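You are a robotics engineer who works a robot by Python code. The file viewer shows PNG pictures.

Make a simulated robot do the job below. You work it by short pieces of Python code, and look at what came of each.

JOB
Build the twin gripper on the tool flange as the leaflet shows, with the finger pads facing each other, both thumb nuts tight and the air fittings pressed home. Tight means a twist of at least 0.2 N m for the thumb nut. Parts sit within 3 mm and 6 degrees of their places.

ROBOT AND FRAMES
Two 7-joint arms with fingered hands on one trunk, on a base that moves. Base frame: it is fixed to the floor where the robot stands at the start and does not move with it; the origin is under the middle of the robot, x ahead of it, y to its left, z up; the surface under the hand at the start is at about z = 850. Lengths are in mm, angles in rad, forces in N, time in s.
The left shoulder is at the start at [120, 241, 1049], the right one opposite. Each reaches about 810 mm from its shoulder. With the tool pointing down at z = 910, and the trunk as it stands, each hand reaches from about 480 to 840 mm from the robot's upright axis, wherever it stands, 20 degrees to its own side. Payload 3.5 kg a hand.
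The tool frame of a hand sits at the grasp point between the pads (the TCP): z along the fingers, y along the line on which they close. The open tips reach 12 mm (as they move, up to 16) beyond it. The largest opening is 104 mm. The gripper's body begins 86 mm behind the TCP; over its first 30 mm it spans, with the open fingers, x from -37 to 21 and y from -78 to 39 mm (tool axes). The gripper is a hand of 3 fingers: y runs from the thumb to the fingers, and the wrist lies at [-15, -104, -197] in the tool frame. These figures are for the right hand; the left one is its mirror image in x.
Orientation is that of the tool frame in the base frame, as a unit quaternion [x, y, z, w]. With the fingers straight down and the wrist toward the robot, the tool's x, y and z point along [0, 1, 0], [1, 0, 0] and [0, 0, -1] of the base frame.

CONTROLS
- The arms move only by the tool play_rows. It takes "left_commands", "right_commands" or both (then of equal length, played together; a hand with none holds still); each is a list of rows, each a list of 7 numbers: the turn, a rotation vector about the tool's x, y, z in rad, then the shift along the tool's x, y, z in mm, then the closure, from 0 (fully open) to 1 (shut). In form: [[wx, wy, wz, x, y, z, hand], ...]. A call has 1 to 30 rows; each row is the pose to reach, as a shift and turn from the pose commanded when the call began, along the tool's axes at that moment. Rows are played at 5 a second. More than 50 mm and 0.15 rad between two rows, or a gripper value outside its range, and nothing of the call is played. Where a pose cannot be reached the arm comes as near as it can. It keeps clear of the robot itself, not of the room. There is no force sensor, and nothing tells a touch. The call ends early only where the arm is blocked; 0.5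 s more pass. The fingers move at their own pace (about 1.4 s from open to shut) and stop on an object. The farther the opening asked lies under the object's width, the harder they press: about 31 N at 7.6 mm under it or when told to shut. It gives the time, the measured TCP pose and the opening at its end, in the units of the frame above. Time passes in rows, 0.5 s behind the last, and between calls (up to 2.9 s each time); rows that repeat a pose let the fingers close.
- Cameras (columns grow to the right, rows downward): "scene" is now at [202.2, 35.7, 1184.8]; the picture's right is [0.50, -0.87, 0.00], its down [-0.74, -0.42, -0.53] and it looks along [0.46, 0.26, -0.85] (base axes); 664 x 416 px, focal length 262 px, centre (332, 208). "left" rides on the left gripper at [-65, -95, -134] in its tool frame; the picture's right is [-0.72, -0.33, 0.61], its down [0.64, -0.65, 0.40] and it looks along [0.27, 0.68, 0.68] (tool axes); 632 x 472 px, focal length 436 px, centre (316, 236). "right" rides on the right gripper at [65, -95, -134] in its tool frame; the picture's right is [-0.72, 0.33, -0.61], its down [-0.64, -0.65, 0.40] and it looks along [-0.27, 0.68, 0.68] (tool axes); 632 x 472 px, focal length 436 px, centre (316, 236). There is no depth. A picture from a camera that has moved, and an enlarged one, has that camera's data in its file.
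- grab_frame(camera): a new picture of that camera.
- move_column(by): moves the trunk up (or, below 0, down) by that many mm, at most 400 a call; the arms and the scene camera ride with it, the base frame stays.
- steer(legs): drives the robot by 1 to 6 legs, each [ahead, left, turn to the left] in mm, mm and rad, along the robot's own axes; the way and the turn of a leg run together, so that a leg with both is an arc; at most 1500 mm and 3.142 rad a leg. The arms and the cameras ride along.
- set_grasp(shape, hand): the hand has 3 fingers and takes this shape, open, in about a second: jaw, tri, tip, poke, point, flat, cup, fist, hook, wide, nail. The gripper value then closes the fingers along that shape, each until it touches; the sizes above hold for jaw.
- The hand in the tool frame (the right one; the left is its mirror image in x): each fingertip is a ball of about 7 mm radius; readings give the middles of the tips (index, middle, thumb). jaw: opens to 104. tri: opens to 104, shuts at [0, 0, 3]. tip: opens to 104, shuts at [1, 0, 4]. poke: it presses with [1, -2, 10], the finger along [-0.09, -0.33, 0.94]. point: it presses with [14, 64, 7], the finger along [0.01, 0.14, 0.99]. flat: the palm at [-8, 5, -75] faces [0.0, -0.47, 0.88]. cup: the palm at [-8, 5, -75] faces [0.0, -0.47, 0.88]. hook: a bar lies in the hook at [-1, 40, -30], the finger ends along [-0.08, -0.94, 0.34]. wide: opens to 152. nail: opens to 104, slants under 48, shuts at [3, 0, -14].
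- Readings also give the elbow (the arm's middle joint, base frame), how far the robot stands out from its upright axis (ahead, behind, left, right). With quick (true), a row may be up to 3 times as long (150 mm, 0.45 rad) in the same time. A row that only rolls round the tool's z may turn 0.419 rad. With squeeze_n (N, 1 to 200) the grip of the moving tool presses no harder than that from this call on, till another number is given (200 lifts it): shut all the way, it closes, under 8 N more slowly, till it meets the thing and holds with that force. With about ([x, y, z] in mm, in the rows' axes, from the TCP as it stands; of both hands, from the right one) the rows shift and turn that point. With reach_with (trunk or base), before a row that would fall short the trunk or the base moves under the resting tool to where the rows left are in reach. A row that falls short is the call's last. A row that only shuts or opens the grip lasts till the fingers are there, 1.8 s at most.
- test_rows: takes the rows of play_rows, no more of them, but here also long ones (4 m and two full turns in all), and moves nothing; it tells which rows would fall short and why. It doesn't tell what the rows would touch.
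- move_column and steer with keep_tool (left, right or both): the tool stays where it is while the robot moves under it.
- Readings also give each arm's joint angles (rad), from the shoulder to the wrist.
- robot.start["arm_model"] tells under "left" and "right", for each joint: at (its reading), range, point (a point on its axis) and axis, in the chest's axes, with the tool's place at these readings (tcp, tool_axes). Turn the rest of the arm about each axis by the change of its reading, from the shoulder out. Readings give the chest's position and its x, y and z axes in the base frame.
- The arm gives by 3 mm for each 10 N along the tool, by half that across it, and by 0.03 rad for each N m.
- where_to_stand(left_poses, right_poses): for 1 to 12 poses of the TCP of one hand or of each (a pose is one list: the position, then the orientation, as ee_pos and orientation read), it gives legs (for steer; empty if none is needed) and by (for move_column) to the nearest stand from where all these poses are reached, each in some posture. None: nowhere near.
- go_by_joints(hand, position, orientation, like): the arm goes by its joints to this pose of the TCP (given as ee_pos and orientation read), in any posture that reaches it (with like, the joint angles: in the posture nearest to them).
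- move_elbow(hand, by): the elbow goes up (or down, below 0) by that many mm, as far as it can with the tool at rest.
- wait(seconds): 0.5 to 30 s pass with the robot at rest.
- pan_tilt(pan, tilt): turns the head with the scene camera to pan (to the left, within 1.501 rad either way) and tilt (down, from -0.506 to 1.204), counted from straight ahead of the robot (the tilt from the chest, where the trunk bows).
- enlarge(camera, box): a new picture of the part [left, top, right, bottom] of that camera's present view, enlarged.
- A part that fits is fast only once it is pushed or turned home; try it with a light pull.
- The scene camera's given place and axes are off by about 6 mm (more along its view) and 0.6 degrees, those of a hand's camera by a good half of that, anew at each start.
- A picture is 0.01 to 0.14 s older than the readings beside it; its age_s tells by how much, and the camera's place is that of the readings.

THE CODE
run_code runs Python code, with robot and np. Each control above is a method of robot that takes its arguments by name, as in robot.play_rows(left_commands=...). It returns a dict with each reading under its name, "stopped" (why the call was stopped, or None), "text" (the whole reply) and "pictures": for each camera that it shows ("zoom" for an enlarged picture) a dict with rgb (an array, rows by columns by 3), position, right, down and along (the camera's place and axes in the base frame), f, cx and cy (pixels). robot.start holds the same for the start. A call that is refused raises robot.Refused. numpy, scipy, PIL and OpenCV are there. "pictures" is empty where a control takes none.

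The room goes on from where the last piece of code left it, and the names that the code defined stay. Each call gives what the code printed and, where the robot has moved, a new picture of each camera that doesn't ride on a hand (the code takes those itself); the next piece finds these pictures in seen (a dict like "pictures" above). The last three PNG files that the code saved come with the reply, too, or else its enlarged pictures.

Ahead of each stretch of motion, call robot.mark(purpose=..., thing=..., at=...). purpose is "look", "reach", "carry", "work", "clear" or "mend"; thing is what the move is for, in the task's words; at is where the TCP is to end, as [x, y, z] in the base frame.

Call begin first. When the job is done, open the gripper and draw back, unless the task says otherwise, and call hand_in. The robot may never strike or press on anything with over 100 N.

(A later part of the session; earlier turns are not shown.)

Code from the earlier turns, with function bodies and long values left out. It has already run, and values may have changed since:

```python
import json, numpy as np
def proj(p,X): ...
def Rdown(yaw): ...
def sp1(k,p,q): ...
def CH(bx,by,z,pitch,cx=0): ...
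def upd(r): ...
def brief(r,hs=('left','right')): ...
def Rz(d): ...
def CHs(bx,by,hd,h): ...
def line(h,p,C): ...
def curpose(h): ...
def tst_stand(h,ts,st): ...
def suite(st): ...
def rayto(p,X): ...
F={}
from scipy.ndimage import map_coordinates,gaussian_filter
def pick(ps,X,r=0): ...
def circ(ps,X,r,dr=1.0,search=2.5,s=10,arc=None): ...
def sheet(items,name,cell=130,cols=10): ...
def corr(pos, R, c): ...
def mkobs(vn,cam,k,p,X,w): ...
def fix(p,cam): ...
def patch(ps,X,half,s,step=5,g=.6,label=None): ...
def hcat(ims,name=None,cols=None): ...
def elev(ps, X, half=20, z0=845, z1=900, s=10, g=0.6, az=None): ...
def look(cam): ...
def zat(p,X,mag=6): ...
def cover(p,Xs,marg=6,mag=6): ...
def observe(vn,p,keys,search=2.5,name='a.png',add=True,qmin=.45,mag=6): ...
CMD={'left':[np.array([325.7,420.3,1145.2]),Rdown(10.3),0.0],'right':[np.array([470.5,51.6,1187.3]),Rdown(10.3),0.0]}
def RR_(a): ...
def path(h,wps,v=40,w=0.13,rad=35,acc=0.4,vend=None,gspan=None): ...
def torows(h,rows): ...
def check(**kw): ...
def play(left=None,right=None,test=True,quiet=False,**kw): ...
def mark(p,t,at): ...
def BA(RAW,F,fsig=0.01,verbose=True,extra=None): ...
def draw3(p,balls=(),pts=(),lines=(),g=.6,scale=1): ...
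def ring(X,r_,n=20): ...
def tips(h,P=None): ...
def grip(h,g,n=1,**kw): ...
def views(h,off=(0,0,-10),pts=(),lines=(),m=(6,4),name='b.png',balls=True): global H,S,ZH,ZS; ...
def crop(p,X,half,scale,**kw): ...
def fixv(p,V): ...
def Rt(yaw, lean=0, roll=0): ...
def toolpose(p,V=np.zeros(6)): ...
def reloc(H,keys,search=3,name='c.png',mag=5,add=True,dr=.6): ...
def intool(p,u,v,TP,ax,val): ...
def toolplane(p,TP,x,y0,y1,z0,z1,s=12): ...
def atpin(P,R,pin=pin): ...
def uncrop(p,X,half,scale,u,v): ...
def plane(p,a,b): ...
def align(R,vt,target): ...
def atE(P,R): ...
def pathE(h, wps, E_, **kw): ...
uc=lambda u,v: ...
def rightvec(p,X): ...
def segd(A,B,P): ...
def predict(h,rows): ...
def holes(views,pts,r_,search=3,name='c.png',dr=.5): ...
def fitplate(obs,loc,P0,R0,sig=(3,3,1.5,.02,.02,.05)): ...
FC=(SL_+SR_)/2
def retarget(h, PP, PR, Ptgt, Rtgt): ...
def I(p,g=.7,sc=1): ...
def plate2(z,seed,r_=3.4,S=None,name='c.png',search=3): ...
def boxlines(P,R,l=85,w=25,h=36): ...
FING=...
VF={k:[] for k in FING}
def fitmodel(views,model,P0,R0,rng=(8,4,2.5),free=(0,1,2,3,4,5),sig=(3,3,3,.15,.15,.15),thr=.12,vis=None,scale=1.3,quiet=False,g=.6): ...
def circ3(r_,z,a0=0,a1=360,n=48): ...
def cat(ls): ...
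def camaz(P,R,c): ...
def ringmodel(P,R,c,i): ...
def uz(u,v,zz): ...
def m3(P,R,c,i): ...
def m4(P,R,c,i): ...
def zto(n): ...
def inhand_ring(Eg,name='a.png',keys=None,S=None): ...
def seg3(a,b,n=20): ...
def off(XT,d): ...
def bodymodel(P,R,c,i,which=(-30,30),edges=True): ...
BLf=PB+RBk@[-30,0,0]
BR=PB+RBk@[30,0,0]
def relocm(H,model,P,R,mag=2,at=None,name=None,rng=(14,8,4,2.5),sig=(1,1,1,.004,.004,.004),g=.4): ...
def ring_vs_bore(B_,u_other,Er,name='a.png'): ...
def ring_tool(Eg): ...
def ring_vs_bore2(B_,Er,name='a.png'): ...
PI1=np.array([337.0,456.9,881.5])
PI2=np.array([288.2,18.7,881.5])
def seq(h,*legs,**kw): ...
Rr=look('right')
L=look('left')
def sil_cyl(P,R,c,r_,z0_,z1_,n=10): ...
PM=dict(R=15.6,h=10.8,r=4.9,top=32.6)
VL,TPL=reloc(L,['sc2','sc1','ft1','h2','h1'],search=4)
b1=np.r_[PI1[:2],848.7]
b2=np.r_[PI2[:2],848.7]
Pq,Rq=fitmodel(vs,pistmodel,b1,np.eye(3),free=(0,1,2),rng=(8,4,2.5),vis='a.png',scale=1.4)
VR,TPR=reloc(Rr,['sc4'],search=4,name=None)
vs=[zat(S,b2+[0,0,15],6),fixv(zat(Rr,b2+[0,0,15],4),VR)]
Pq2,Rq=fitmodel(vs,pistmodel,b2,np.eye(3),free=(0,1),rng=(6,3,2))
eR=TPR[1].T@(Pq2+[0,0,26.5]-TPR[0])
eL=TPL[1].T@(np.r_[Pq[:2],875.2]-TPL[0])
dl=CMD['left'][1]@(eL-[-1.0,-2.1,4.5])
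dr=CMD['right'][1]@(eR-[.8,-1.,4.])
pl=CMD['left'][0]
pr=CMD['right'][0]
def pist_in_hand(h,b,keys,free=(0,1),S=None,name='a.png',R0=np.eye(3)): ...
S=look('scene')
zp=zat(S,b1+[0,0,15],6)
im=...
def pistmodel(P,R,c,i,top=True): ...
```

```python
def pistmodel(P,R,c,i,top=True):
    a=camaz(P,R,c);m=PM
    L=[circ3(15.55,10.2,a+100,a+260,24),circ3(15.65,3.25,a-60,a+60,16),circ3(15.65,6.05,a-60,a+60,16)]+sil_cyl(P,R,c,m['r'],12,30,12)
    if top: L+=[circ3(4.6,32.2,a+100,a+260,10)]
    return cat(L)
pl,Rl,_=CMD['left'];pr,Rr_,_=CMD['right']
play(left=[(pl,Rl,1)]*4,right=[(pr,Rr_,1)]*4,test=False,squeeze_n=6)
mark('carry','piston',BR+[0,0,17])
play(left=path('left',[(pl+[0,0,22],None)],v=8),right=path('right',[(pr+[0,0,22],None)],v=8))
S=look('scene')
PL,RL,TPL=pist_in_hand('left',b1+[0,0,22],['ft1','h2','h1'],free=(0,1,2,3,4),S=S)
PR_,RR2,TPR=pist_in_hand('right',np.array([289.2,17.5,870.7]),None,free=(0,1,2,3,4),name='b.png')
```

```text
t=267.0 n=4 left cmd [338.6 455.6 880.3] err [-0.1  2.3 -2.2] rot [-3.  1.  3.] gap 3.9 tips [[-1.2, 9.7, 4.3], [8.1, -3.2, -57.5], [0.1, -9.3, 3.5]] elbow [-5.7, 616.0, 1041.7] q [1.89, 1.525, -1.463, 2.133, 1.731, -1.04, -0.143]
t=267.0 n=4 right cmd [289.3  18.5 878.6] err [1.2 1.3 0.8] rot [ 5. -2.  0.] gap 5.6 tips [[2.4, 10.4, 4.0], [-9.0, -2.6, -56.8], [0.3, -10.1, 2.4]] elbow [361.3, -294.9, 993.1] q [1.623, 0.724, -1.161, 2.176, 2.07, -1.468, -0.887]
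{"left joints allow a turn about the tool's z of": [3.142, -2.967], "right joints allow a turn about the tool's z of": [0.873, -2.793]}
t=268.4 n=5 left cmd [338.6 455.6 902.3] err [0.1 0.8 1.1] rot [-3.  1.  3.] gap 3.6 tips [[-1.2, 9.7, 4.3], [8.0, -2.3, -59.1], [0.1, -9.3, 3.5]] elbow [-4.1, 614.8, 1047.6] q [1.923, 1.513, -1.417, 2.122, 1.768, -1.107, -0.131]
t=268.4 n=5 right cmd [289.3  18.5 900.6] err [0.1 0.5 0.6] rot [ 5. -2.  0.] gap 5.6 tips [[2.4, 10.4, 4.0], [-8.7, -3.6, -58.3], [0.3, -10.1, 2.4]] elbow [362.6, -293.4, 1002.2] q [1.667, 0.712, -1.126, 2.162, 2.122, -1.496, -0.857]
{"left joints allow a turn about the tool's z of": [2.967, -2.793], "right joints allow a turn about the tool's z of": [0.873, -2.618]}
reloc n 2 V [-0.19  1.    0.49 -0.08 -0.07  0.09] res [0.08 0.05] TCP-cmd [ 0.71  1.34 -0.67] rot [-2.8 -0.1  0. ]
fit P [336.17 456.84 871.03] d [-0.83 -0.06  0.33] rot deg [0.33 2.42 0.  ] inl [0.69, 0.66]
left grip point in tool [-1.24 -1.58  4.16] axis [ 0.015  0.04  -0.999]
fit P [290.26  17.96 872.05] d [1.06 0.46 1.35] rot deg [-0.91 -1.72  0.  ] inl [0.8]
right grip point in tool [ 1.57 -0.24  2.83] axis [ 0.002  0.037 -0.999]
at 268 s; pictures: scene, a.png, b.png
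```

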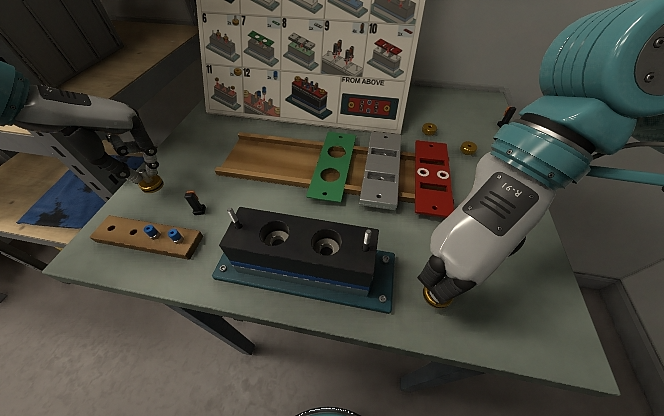

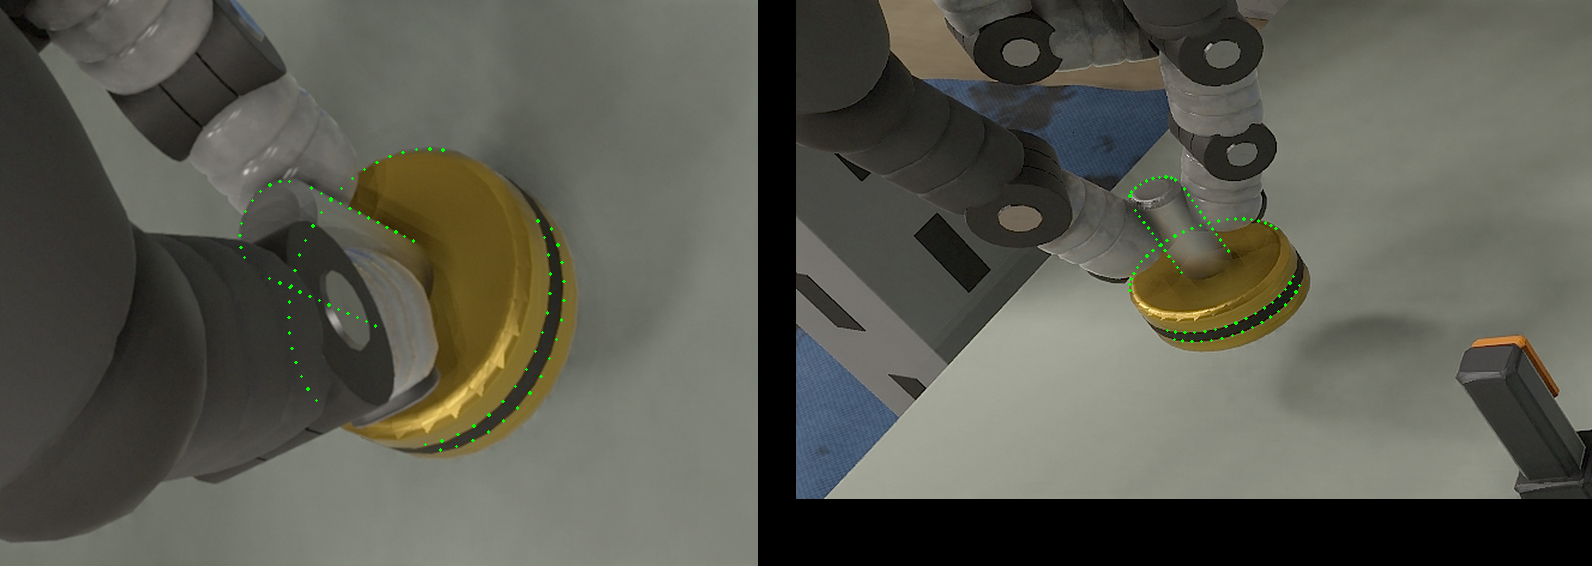

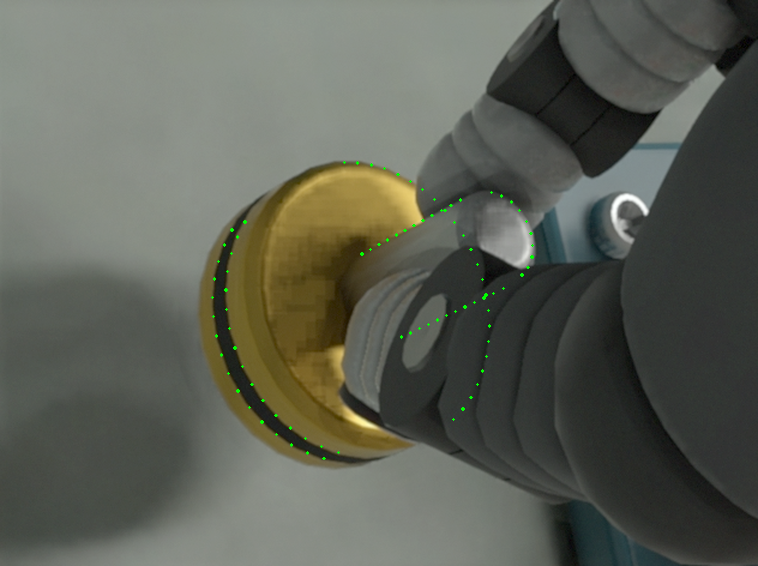

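```python
def plumb(R,ax):  # tool rotation nearest to R that makes the tool-frame axis ax point up
    return zto(R@ax).T@R
EbR=np.array([1.2,-1.5,29.8]);axR=np.array([.002,.035,-1]);axR/=np.linalg.norm(axR)
EbL=np.array([-1.24,-1.58,4.16])-26.5*np.array([.015,.04,-.999]);axL=np.array([.012,.04,-1]);axL/=np.linalg.norm(axL)
Rq=plumb(Rdown(145),axR);p,R,g=CMD['right'];E0=p+R@EbR;c_=np.array([1.6,-.9,0])
rr=pathE('right',[(E0+[0,5,100],Rq),(BR+c_+[0,0,52],Rq),(BR+c_+[0,0,5],Rq)],EbR,v=30,rad=25,vend=4)
p,R,g=CMD['left']
rl=path('left',[(p+[0,0,40],None),([315,400,985],-55),([298,360,1005],-100)],v=30,rad=25)
predict('right',rr);predict('left',rl);print(len(rr),len(rl));print(np.array([r[0]+r[1]@EbR for r in rr]).round(0))
play(left=rl,right=rr)
S=look('scene')
P1,R1_,TP=pist_in_hand('right',BR+[0,0,5],['st_r','sc3','sc4'],free=(0,1,2,3,4),S=S);print('bottom-bore',P1-BR)
```

```text
min clear post/leaflet/stud, elbow z [ 386.  235.   71. 1009.] end q [ 1.87  0.26 -1.19  1.77  2.14 -1.46 -0.76] elbow [ 395. -159. 1050.]
min clear post/leaflet/stud, elbow z [  27.  238.  158. 1048.] end q [ 2.04  1.09 -1.24  1.86  2.37 -1.66 -0.93] elbow [ 117.  591. 1078.]
14 13
[[290.  17. 882.]
 [290.  18. 904.]
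 [290.  20. 932.]
 [290.  23. 958.]
 [290.  39. 971.]
 [290.  66. 973.]
 [290.  94. 975.]
 [290. 120. 976.]
 [290. 140. 975.]
 [290. 149. 966.]
 [290. 151. 953.]
 [290. 151. 942.]
 [290. 151. 935.]
 [290. 151. 931.]]
t=271.5 n=14 left cmd [ 298.  360. 1005.] err [-0.3  1.2 -1.5] rot [-2. -2.  0.] gap 3.6 tips [[-1.2, 9.7, 4.3], [8.0, -2.3, -59.1], [0.1, -9.3, 3.5]] elbow [111.5, 592.9, 1080.4] q [2.061, 1.103, -1.272, 1.874, 2.377, -1.637, -0.946]
t=271.5 n=14 right cmd [290.3 151.8 960.6] err [1.  0.6 0.4] rot [-1.  2.  0.] gap 4.9 tips [[2.4, 10.4, 4.0], [-8.9, -2.3, -58.7], [0.7, -10.2, 2.9]] elbow [394.3, -157.0, 1050.5] q [1.857, 0.262, -1.19, 1.765, 2.133, -1.463, -0.766]
{"left joints allow a turn about the tool's z of": [2.094, -4.014], "right joints allow a turn about the tool's z of": [4.189, -2.269]}
reloc n 3 V [-0.44 -2.57  1.35  0.46  0.05  0.2 ] res [0.04 0.1  0.04] TCP-cmd [-0.58  0.35  0.18] rot [-1.9  0.2 -0.5]
fit P [288.39 150.87 930.38] d [ 0.04 -0.53 -0.42] rot deg [-0.38  0.48  0.  ] inl [0.77, 0.76]
right grip point in tool [1.51 0.15 3.94] axis [-0.007  0.031 -0.999]
bottom-bore [ 0.03885487 -0.52688711  4.58203992]
at 272 s; pictures: scene, a.png
```

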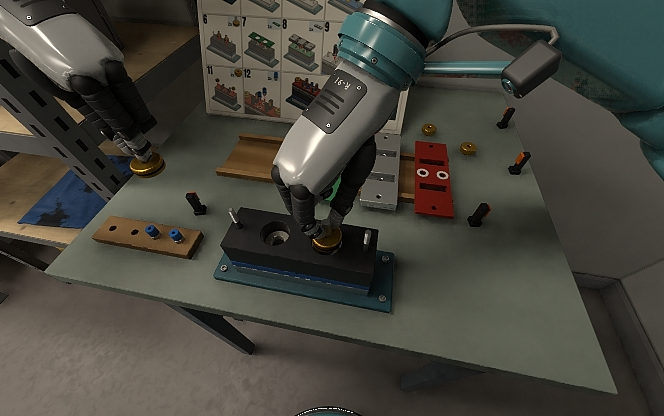

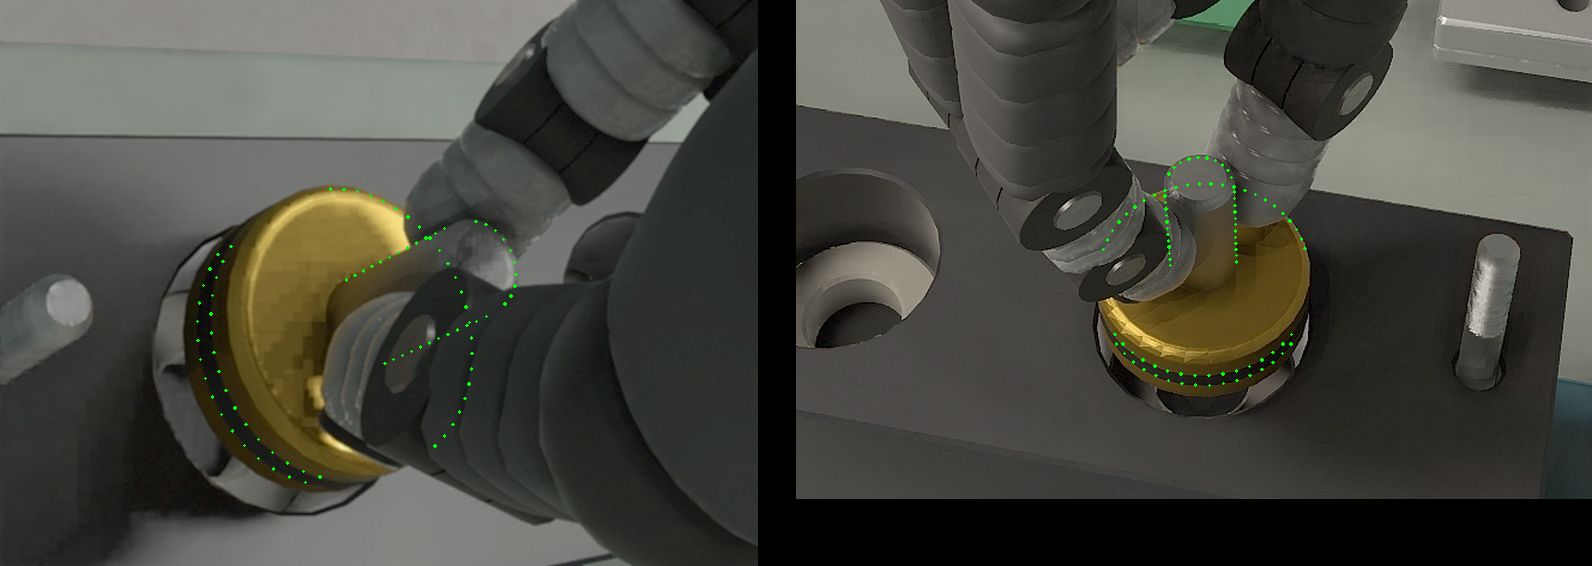

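```python
p,R,g=CMD['right']
play(right=path('right',[(p+[-.2,.45,-3],None),(p+[-.2,.45,-19],None)],v=4,rad=1))
S=look('scene');Rr=look('right');V,TP=reloc(Rr,['st_r','sc3','sc4'],search=4,name=None)
b=BR+[0,0,4.58-19];pts=list(b+cat([circ3(15.5,10.2),circ3(4.6,32.2,n=16)])[0])
hcat([draw3(zat(S,BR,6),pts=pts,g=.5,scale=1.3),draw3(fixv(zat(Rr,BR+[0,0,5],3),V),pts=pts,g=.5,scale=1.3)],'a.png')
```

```text
t=273.3 n=7 right cmd [290.1 152.2 941.6] err [-0.2 -0.9  0.3] rot [-1.  2.  0.] gap 3.0 tips [[1.3, 10.7, 5.1], [-8.9, -2.3, -58.7], [2.1, -9.7, 2.9]] elbow [396.9, -163.0, 1040.3] q [1.82, 0.269, -1.211, 1.789, 2.096, -1.442, -0.775]
{"right joints allow a turn about the tool's z of": [4.014, -2.269]}
reloc n 3 V [-0.43 -1.03  0.78  0.35 -0.04  0.29] res [0.09 0.12 0.05] TCP-cmd [-1.45  0.57  0.2 ] rot [-1.9  0.1  0.4]
at 273 s; pictures: scene, a.png
```

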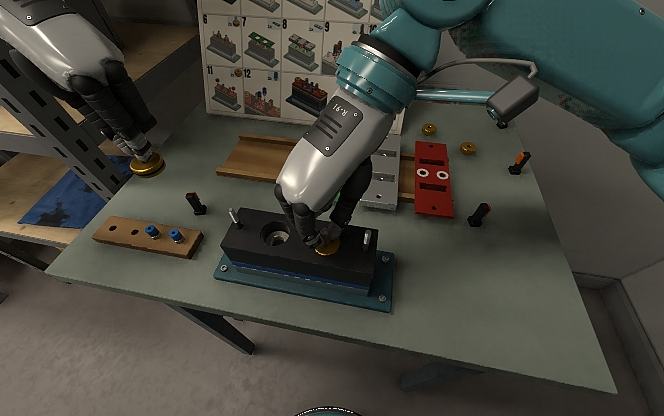

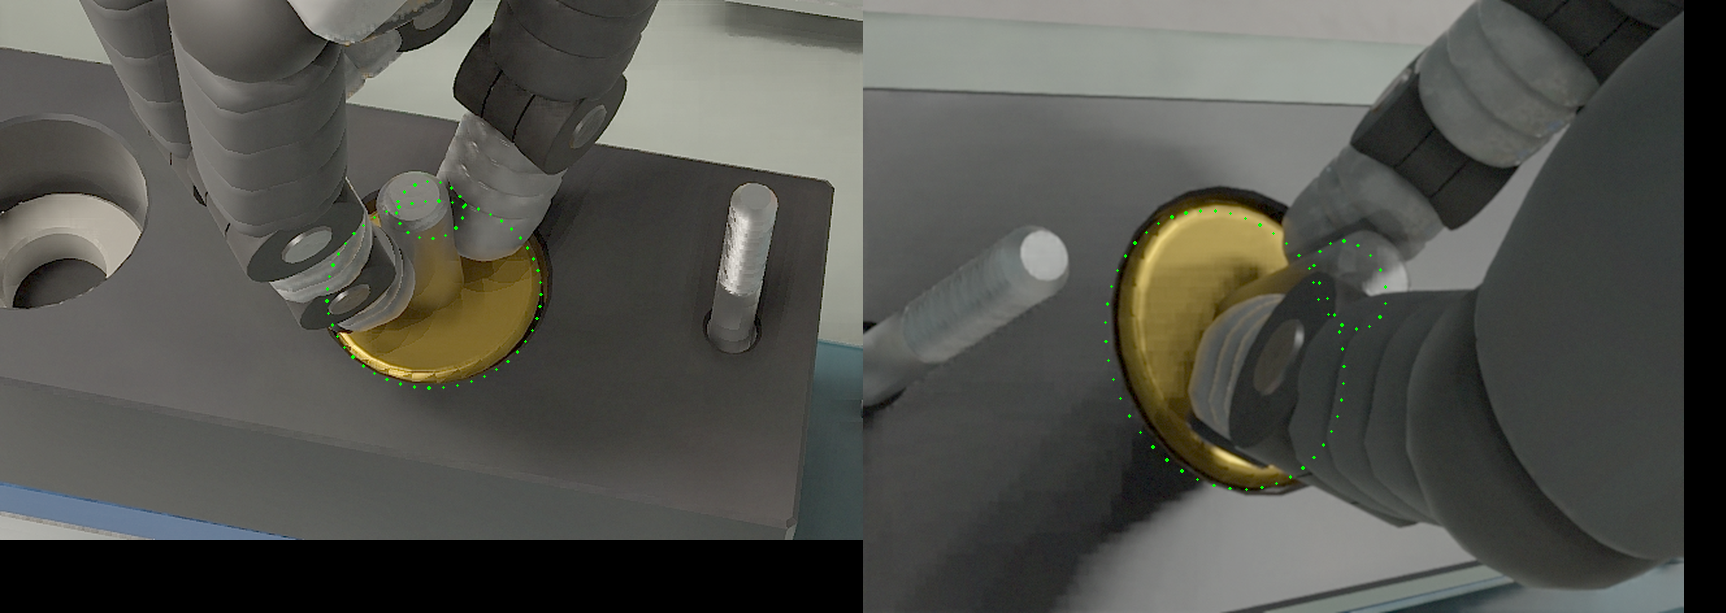

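```python
p,R,g=CMD['right']
mark('clear','piston',p+[0,0,45])
play(right=[(p,R,.85),(p+[0,0,1],R,.76),(p+[0,0,1],R,.76)],test=False)
S=look('scene');Rr=look('right');V,TP=reloc(Rr,['st_r','sc3','sc4'],search=4,name=None)
b=BR*[1,1,0]+[0,0,906];pts=list(b+cat([circ3(15.5,10.2),circ3(4.6,32.2,n=16)])[0])
hcat([draw3(zat(S,BR,6),pts=pts,g=.5,scale=1.3),draw3(fixv(zat(Rr,BR+[0,0,5],3),V),pts=pts,g=.5,scale=1.3)],'a.png')
```

```text
t=275.1 n=3 right cmd [290.1 152.2 942.6] err [-0.5  0.6  1.3] rot [-1.  2.  0.] gap 24.6 tips [[-0.1, 18.8, 4.2], [-9.1, -4.3, -47.4], [0.1, -20.4, 3.7]] elbow [395.0, -159.2, 1040.8] q [1.82, 0.269, -1.208, 1.787, 2.098, -1.443, -0.773]
{"right joints allow a turn about the tool's z of": [4.014, -2.269]}
reloc n 3 V [-0.11 -0.6   0.42  0.18 -0.08  0.1 ] res [0.04 0.1  0.06] TCP-cmd [-1.28  0.44  0.46] rot [-0.5  1.2  0.1]
at 275 s; pictures: scene, a.png
```

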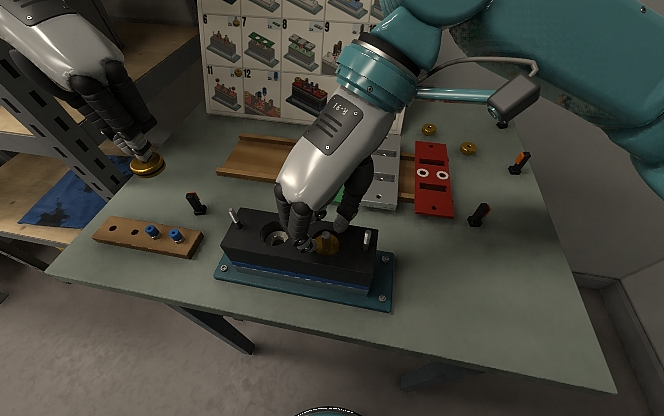

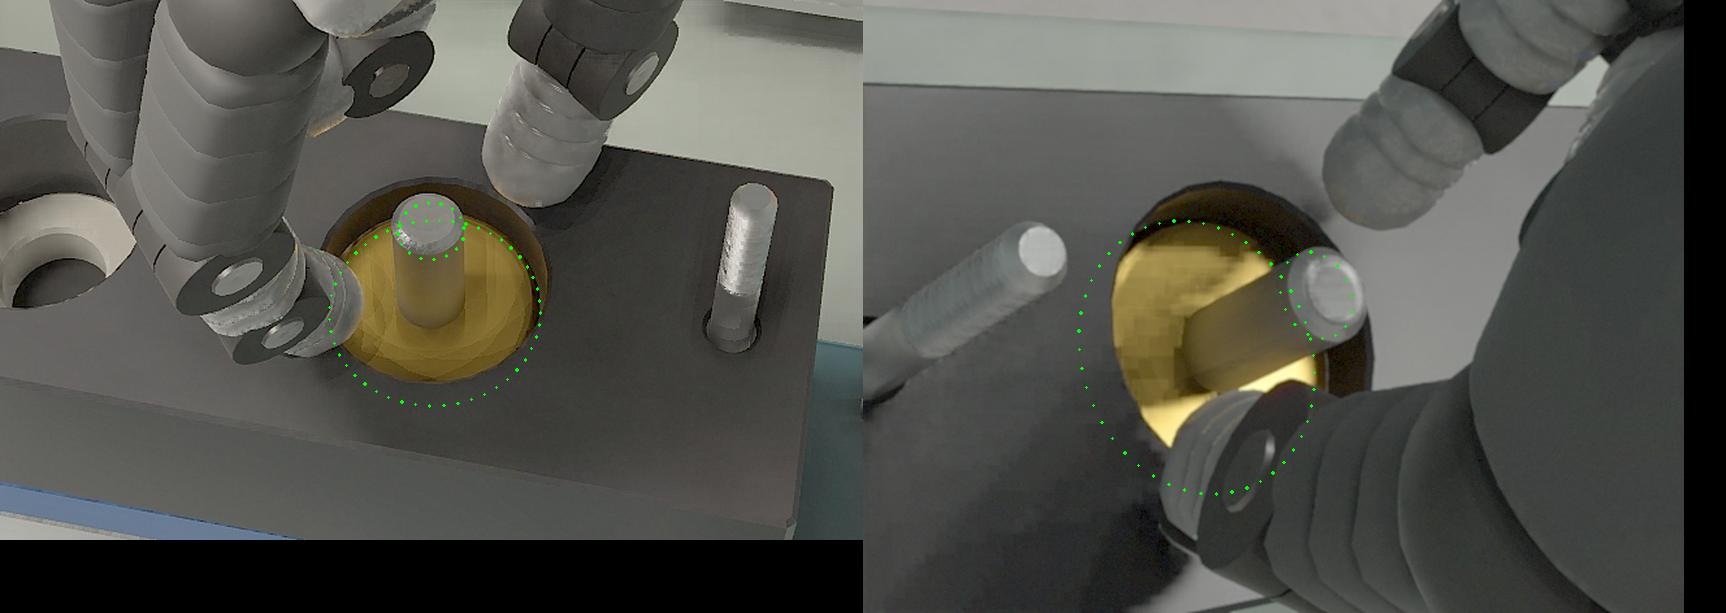

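```python
p,R,g=CMD['right']
rr=path('right',[(p+[0,0,42],None),([320,60,985],120),([350,-20,950],100)],v=40,rad=25)
Rq=plumb(Rdown(-165),axL);p,R,g=CMD['left']
rl=pathE('left',[([288,265,980],plumb(Rdown(-148),axL)),(BLf+[0,0,50],Rq),(BLf+[0,0,5],Rq)],EbL,v=30,w=.13,rad=20,vend=4)
predict('right',rr);predict('left',rl);print(len(rr),len(rl));print(np.array([r[0]+r[1]@EbL for r in rl]).round(0))
print([int(np.linalg.norm(rl[i][0]-rr[min(i,len(rr)-1)][0])) for i in range(len(rl))])
mark('carry','piston',BLf+[0,0,17])
play(left=rl,right=rr)
S=look('scene');Rr=look('right');VO,TPO=reloc(Rr,['st_r','st_l','sc3','sc4'],search=4)
L=look('left');hcat([I(L),I(Rr)],'b.png')
b=BLf+[0,0,5]
vs=[zat(S,b+[0,0,14],6),fixv(zat(Rr,b+[0,0,14],6),VO)]
P1,R1_=fitmodel(vs,pistmodel,b,np.eye(3),free=(0,1,2,3,4),rng=(16,8,4,2.5),vis='a.png',scale=1.3,sig=(3,3,2,.1,.1,.1));print(P1-BLf)
```

```text
min clear post/leaflet/stud, elbow z [ 386.  234.   67. 1045.] end q [ 1.82  1.03 -1.11  2.21  2.03 -1.31 -0.33] elbow [ 312. -371. 1045.]
min clear post/leaflet/stud, elbow z [  38.  220.   77. 1071.] end q [ 1.94  0.43 -1.29  1.77  2.42 -1.86 -1.48] elbow [ 268.  462. 1071.]
10 15
[[296. 357. 975.]
 [295. 346. 975.]
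 [294. 332. 976.]
 [293. 317. 977.]
 [291. 303. 978.]
 [290. 289. 979.]
 [289. 273. 979.]
 [287. 255. 979.]
 [285. 238. 978.]
 [284. 221. 975.]
 [283. 213. 965.]
 [283. 211. 953.]
 [283. 211. 942.]
 [283. 211. 935.]
 [283. 211. 931.]]
[207, 196, 202, 213, 224, 237, 250, 260, 261, 254, 245, 241, 240, 239, 239]
t=278.6 n=15 left cmd [281.6 209.5 961.5] err [-0.1  0.5 -0.2] rot [-0.  2. -1.] gap 5.5 tips [[-1.2, 9.7, 4.3], [8.0, -2.3, -59.1], [-0.7, -10.2, 2.2]] elbow [267.0, 462.3, 1070.8] q [1.923, 0.431, -1.285, 1.77, 2.412, -1.864, -1.48]
t=278.6 n=15 right cmd [350. -20. 950.] err [ 0.1 -0.3  0.8] rot [ 4.  0. -2.] gap 25.0 tips [[-0.1, 18.8, 4.2], [-9.1, -4.3, -47.4], [0.1, -20.4, 3.7]] elbow [310.9, -371.0, 1051.3] q [1.815, 1.038, -1.122, 2.215, 2.021, -1.297, -0.344]
{"left joints allow a turn about the tool's z of": [1.571, -2.269], "right joints allow a turn about the tool's z of": [0.873, -2.967]}
reloc n 3 V [-1.29 -1.44 -0.12  0.71 -0.47 -1.03] res [0.04 0.14 0.07] TCP-cmd [-1.47  0.3  -0.56] rot [ 2.3 -0.7 -3.2]
fit P [284.68 210.94 932.01] d [ 2.   -0.19  1.21] rot deg [ 5.09 -6.9   0.  ] inl [0.34, 0.56]
[ 2.0031585  -0.1892986   6.21253195]
at 279 s; pictures: scene, c.png, b.png, a.png
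```

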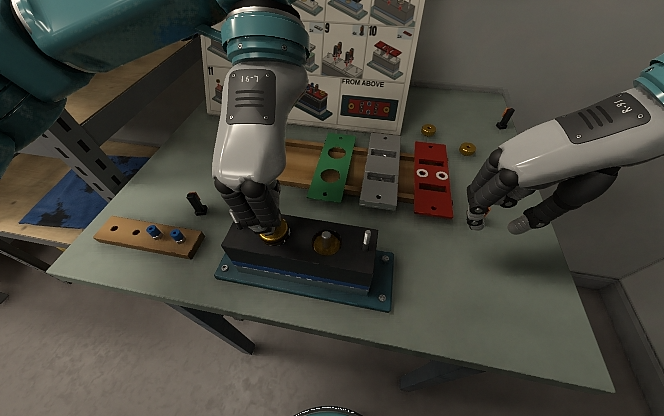

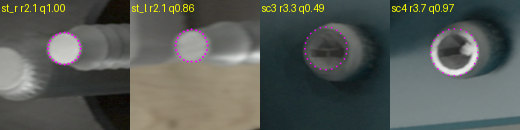

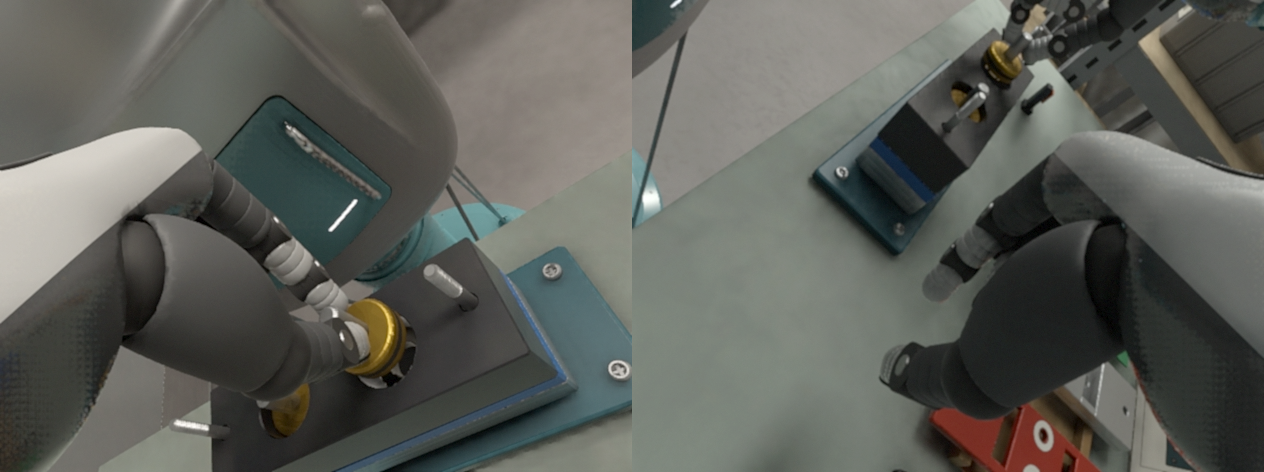

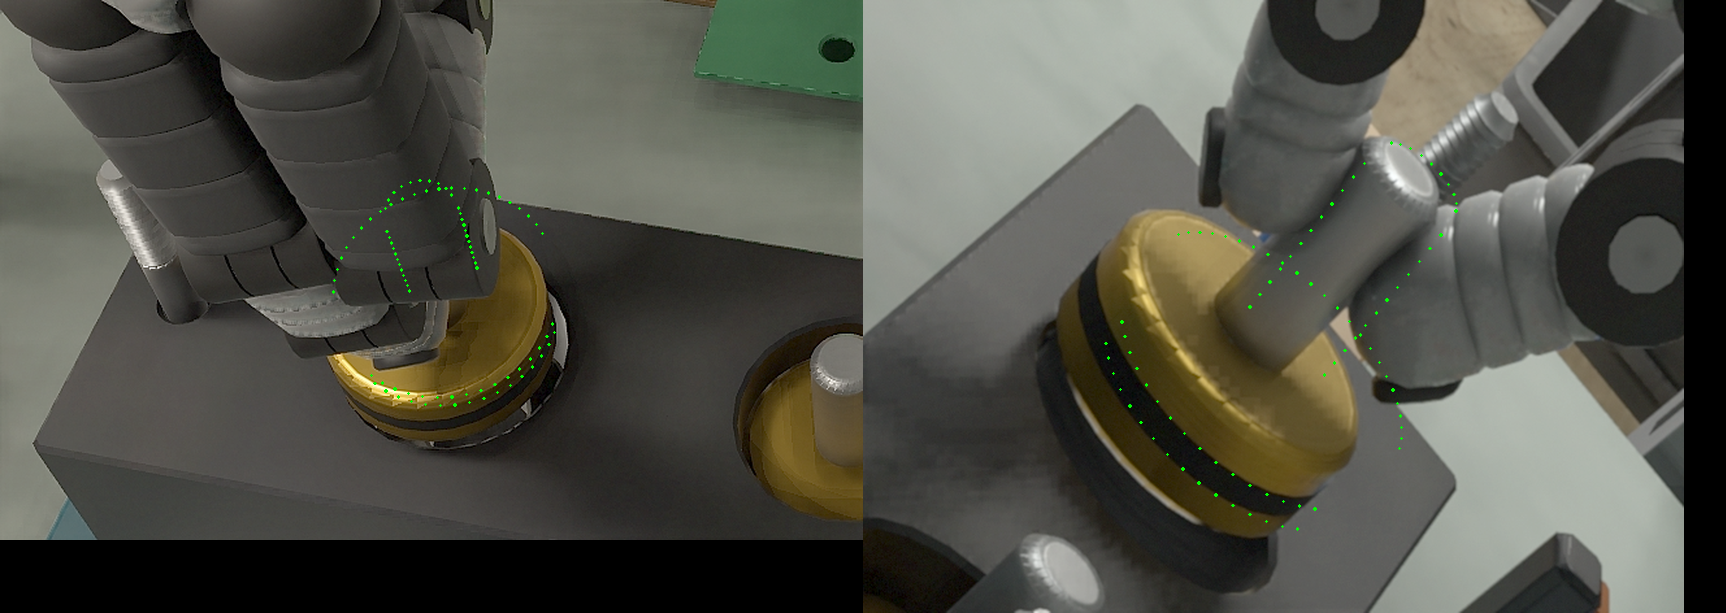

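```python
def coarse(views,model,P0,R0,span=(5,5,3),step=.5,yaws=(0,),sm=1.6):
    G=[]
    for p in views:
        im=gaussian_filter(np.sqrt(p['rgb'].astype(np.float32)+4),(sm,sm,0));gy,gx=np.gradient(im,axis=(0,1));G.append((gx,gy))
    ax=[np.arange(-s,s+1e-6,step) if s>0 else np.zeros(1) for s in span];D=np.stack(np.meshgrid(*ax,indexing='ij'),-1).reshape(-1,3);best_=(-1,)
    for yw in yaws:
        R=Rz(yw)@R0;sc=np.zeros(len(D))
        for i,(p,(gx,gy)) in enumerate(zip(views,G)):
            X,T=model(P0,R,p['position'],i);W=P0+X@R.T;uv=proj(p,W);t=proj(p,W+.1*T@R.T)-uv;t/=np.linalg.norm(t,axis=1)[:,None]+1e-12
            U=proj(p,W[None]+D[:,None]);h,w=gx.shape[:2];x=np.clip(U[...,0].astype(int),0,w-1);y=np.clip(U[...,1].astype(int),0,h-1)
            a=np.sqrt(((gx[y,x]*(-t[:,1])[None,:,None]+gy[y,x]*t[:,0][None,:,None])**2).sum(-1));b=np.sqrt(((gx[y,x]*t[:,0][None,:,None]+gy[y,x]*t[:,1][None,:,None])**2).sum(-1))
            sc+=np.sqrt(np.clip(a-b,0,.8)).mean(1)
        j=sc.argmax()
        if sc[j]>best_[0]: best_=(sc[j],P0+D[j],R)
    return best_[1],best_[2]
def fit2(views,model,P0,R0,span=(5,5,3),yaws=(0,),step=.5,**kw):
    P,R=coarse(views,model,P0,R0,span,step,yaws);kw.setdefault('rng',(5,3,2.5));return fitmodel(views,model,P,R,**kw)
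VL,TPL=reloc(L,['st_l','sc2','sc1','st_r'],search=4)
vs=[zat(S,b+[0,0,14],6),fixv(zat(Rr,b+[0,0,14],6),VO),fixv(zat(L,b+[0,0,10],3.3),VL)]
P1,R1_=fit2(vs,pistmodel,b,np.eye(3),free=(0,1,2,3,4),vis='a.png',scale=.95,sig=(3,3,2,.1,.1,.1));print(P1-BLf,R1_[:,2])
```

```text
reloc n 4 V [-0.98 -2.99  1.79  0.29 -0.85  0.66] res [0.32 0.05 0.37 0.07] TCP-cmd [-3.12 -1.17 -1.4 ] rot [-0.1  0.1  0.9]
fit P [280.36 210.77 930.09] d [ 0.18  0.13 -0.21] rot deg [ 0.15 -1.49  0.  ] inl [0.49, 0.89, 0.74]
[-2.31753962 -0.36560591  4.2893944 ] [-0.0260312  -0.00256518  0.99965784]
at 279 s; pictures: c.png, a.png
```

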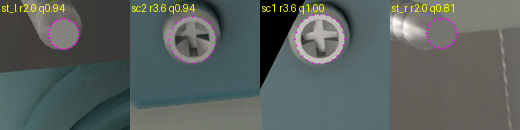

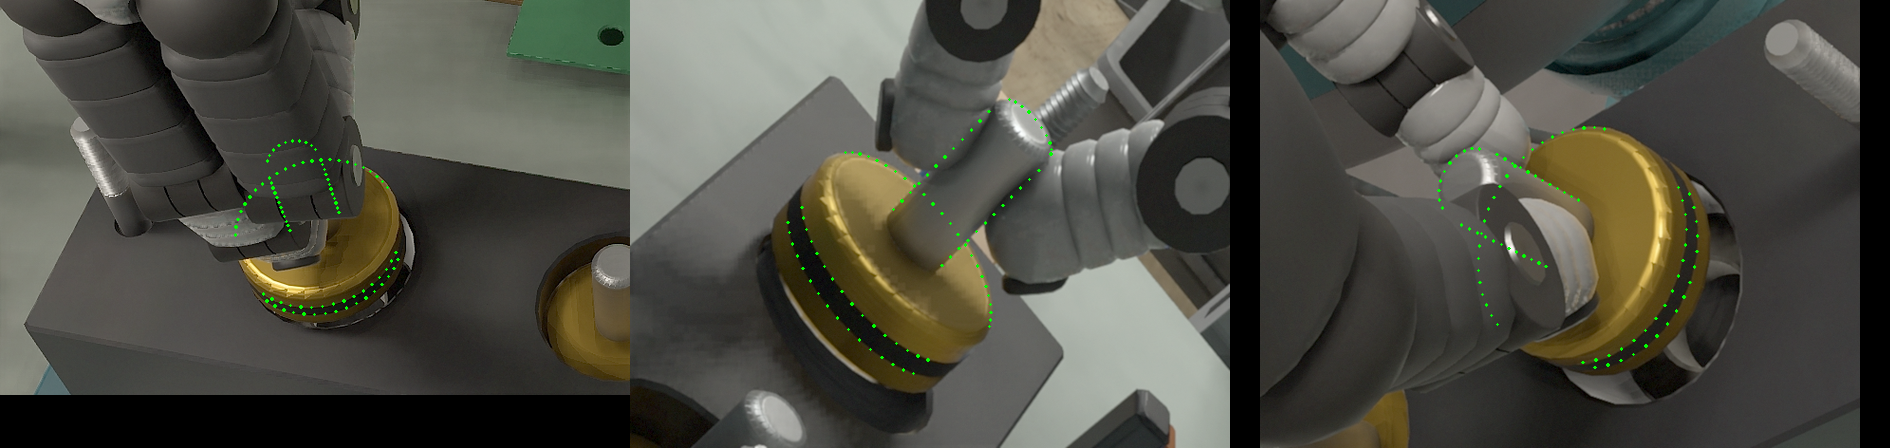

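```python
def moveto(h,Pnow,Pnew,dR=np.eye(3),**kw):
    p,R,g=CMD[h];return pathE(h,[(Pnew,dR@R)],R.T@(Pnow-p),**kw)
play(left=moveto('left',P1,BLf+[0,0,1.2],zto(R1_[:,2]).T,v=3,w=.02))
S=look('scene');Rr=look('right');b=BLf+[0,0,1.2]
vs=[zat(S,b+[0,0,14],6),fixv(zat(Rr,b+[0,0,14],6),VO)]
P1,R1_=fit2(vs,pistmodel,b,np.eye(3),span=(3,3,2),free=(0,1,2,3,4),vis='a.png',scale=1.3,sig=(3,3,2,.1,.1,.1));print(P1-BLf,R1_[:,2])
```

```text
t=279.6 n=4 left cmd [284.8 210.  958.4] err [ 1.3  0.8 -0.3] rot [5. 2. 0.] gap 4.5 tips [[-1.2, 9.7, 4.3], [8.0, -2.3, -59.1], [-0.7, -10.2, 2.2]] elbow [272.5, 459.6, 1068.0] q [1.911, 0.419, -1.292, 1.738, 2.416, -1.88, -1.491]
{"left joints allow a turn about the tool's z of": [1.571, -5.061]}
fit P [282.87 209.94 927.  ] d [-0.31 -0.19  0.  ] rot deg [0.07 0.64 0.  ] inl [0.49, 0.9]
[ 0.19394962 -1.19122925  1.20355085] [ 0.0111072  -0.00123256  0.99993755]
at 280 s; pictures: scene, a.png
```

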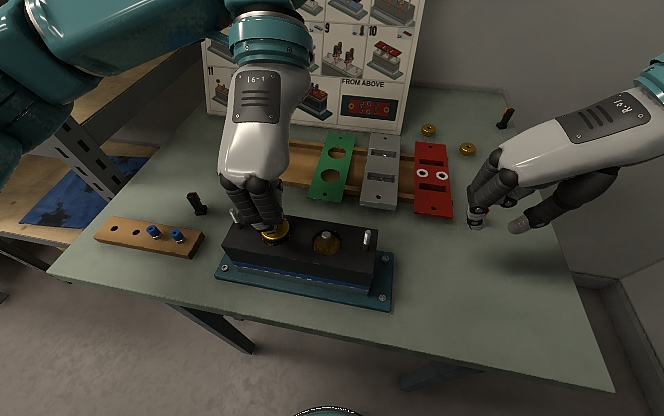

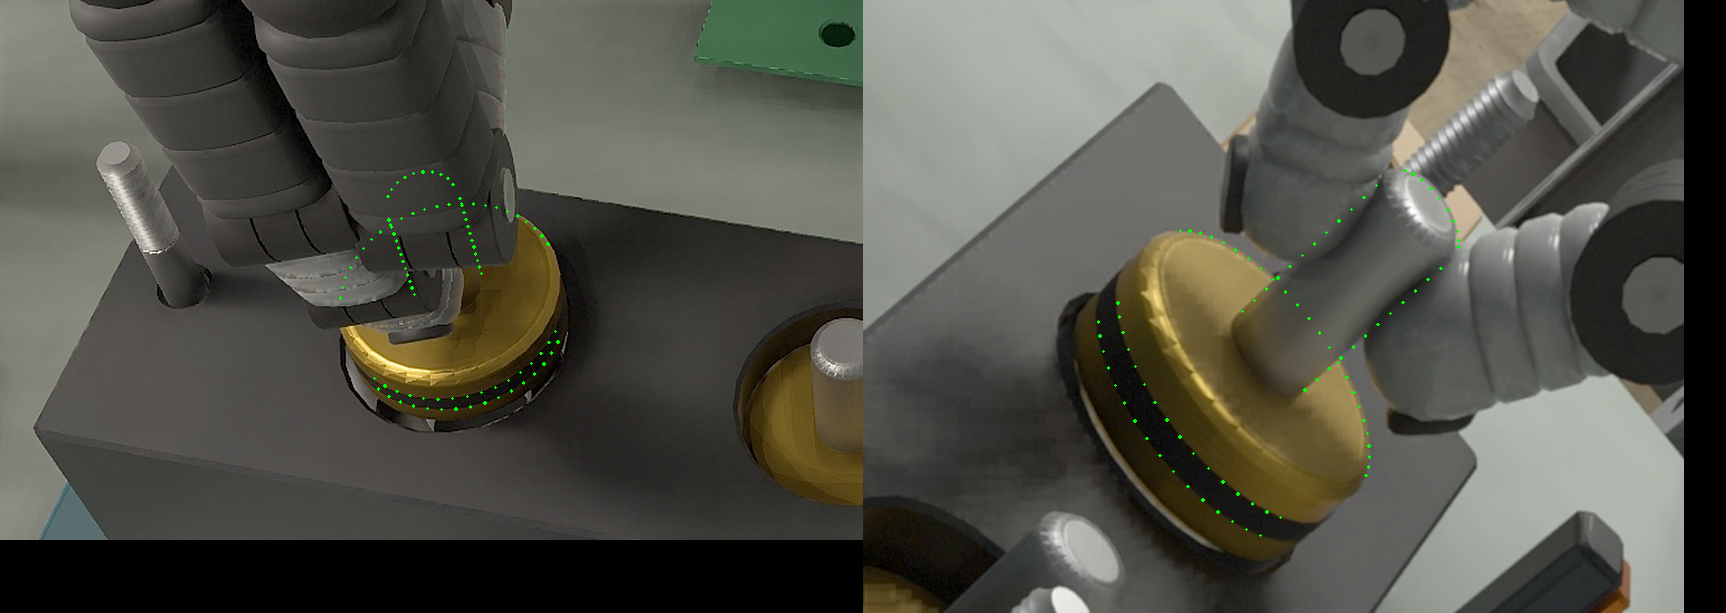

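```python
p,R,g=CMD['left']
play(left=path('left',[(p+[-.2,.9,-.7],None),(p+[-.3,.9,-15],None)],v=3.5,rad=.5))
S=look('scene');Rr=look('right');b=BLf+[0,0,1.2-15]
pts=list(b+cat([circ3(15.5,10.2),circ3(4.6,32.2,n=16)])[0])
hcat([draw3(zat(S,BLf,6),pts=pts,g=.5,scale=1.3),draw3(fixv(zat(Rr,BLf+[0,0,5],6),VO),pts=pts,g=.5,scale=1.3)],'a.png')
```

```text
t=281.2 n=7 left cmd [284.5 210.9 943.4] err [ 0.1  0.9 -0.4] rot [5. 2. 0.] gap 4.2 tips [[-1.2, 9.7, 4.3], [8.0, -2.3, -59.1], [-0.7, -10.2, 2.2]] elbow [269.3, 462.8, 1054.4] q [1.878, 0.429, -1.3, 1.758, 2.382, -1.866, -1.503]
{"left joints allow a turn about the tool's z of": [1.571, -2.269]}
at 281 s; pictures: scene, a.png
```

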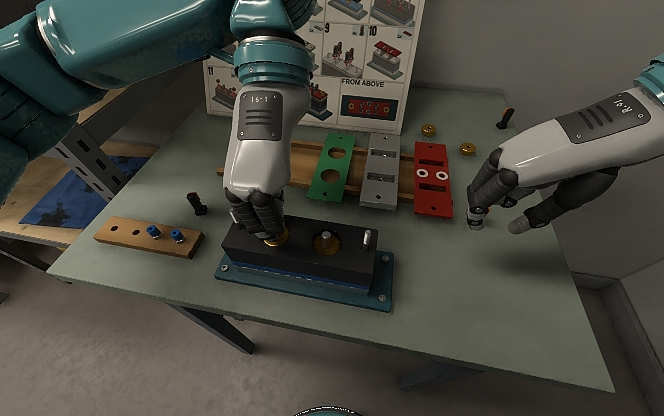

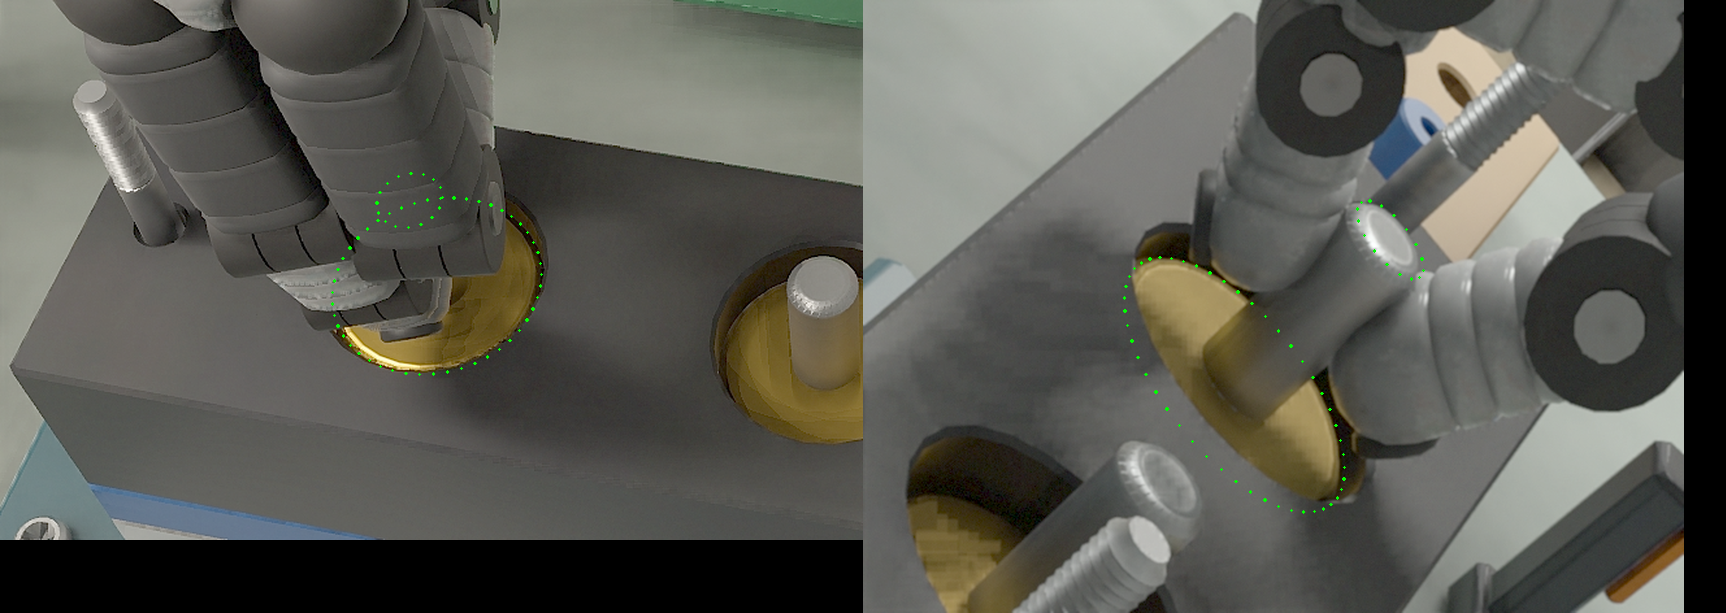

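```python
p,R,g=CMD['left']
mark('clear','piston',p+[0,0,45])
play(left=[(p,R,.85),(p+[0,0,.5],R,.76),(p+[0,0,.5],R,.76)],test=False,quiet=True)
GC=(F['gr_sn']+F['gr_sf'])/2;GC[2]=860.5;d_=F['gr_sf']-F['gr_sn'];GA=np.degrees(np.arctan2(d_[1],d_[0]));print(GC,GA)
Rg_=Rdown(GA-90)
rl=path('left',[(p+[0,0,44],None),([380,215,985],-125),(GC+[0,3,62],Rg_)],v=40,rad=25)
predict('left',rl+[(GC+[0,0,4],Rg_,.4)]);print(check(left=rl+[(GC+[0,0,4],Rg_,.4)]))
mark('reach','green gasket',GC+[0,0,4])
play(left=rl,squeeze_n=200)
upd(robot.set_grasp(shape='jaw',hand='left'));CMD['left'][2]=0
GJ=np.array([1.0,-1.0,4.0])
play(left=path('left',[(GC-Rg_@GJ+[0,0,28],None,.36)],v=20)+[(GC-Rg_@GJ+[0,0,28],Rg_,.36)])
S=look('scene');L=look('left')
VL,TPL=reloc(L,['gr_sn','gr_bn','gy_sn','rd_sn','rd_pl','rd_pr','sc3','st_r'],search=4)
t=tips('left',TPL);Rq=Rz(GA);print([(Rq.T@(x-GC)).round(1) for x in t],'gasket in tool',TPL[1].T@(GC-TPL[0]))
hcat([draw3(zat(S,GC+[0,0,15],4),balls=[(x,7) for x in t],scale=1.3),draw3(fixv(zat(L,GC+[0,0,20],1.6),VL),balls=[(x,7) for x in t],scale=1.3)],'a.png')
z=zat(S,np.r_[FC[:2],930],3.3)
draw3(z,pts=[x for c_ in(BLf,BR) for x in c_*[1,1,0]+[0,0,906.5]+cat([circ3(15.5,10.2),circ3(4.6,32.2,n=16)])[0]],g=.5,scale=2).save('b.png')
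```

```text
{"left joints allow a turn about the tool's z of": [1.571, -2.269]}
[479.64220867 201.18222787 860.5       ] 5.777345131058501
min clear post/leaflet/stud, elbow z [  50.   93.   76. 1045.] end q [ 1.86  0.48 -1.51  1.41  2.01 -1.16 -0.8 ] elbow [ 261.  475. 1045.]
['every row is in reach']
t=286.4 n=14 left cmd [479.6 204.2 922.5] err [1.2 0.5 0.7] rot [ 4. -2. -1.] gap 24.0 tips [[-0.1, 19.1, 4.3], [8.9, -2.7, -48.2], [0.0, -19.2, 3.6]] elbow [260.1, 471.9, 1076.2] q [1.967, 0.473, -1.477, 1.377, 2.072, -1.251, -0.773]
{"left joints allow a turn about the tool's z of": [1.047, -3.665]}
t=289.1 n=6 left cmd [478.7 200.1 892.5] err [-1.2  0.1 -0.3] rot [ 4. -2. -3.] gap 65.7 tips [[-6.3, 39.0, 4.4], [11.7, 40.8, 3.8], [0.2, -39.8, 2.7]] elbow [262.7, 474.2, 1060.6] q [1.909, 0.478, -1.487, 1.41, 2.03, -1.201, -0.778]
{"left joints allow a turn about the tool's z of": [1.047, -3.84]}
reloc n 6 V [-0.4  -1.1   1.11  0.57 -0.27  1.  ] res [0.12 0.16 0.75 0.16 0.16 0.19] TCP-cmd [ 0.13 -0.59 -1.69] rot [ 2.7 -0.2 -3.6]
[array([ -7.4, -40.6,  25.8]), array([ 10.6, -42.4,  26.4]), array([-0.6, 38.2, 27.7])] gasket in tool [ 0.90802768 -1.51954006 30.31509156]
at 289 s; pictures: scene, c.png, a.png, b.png
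```

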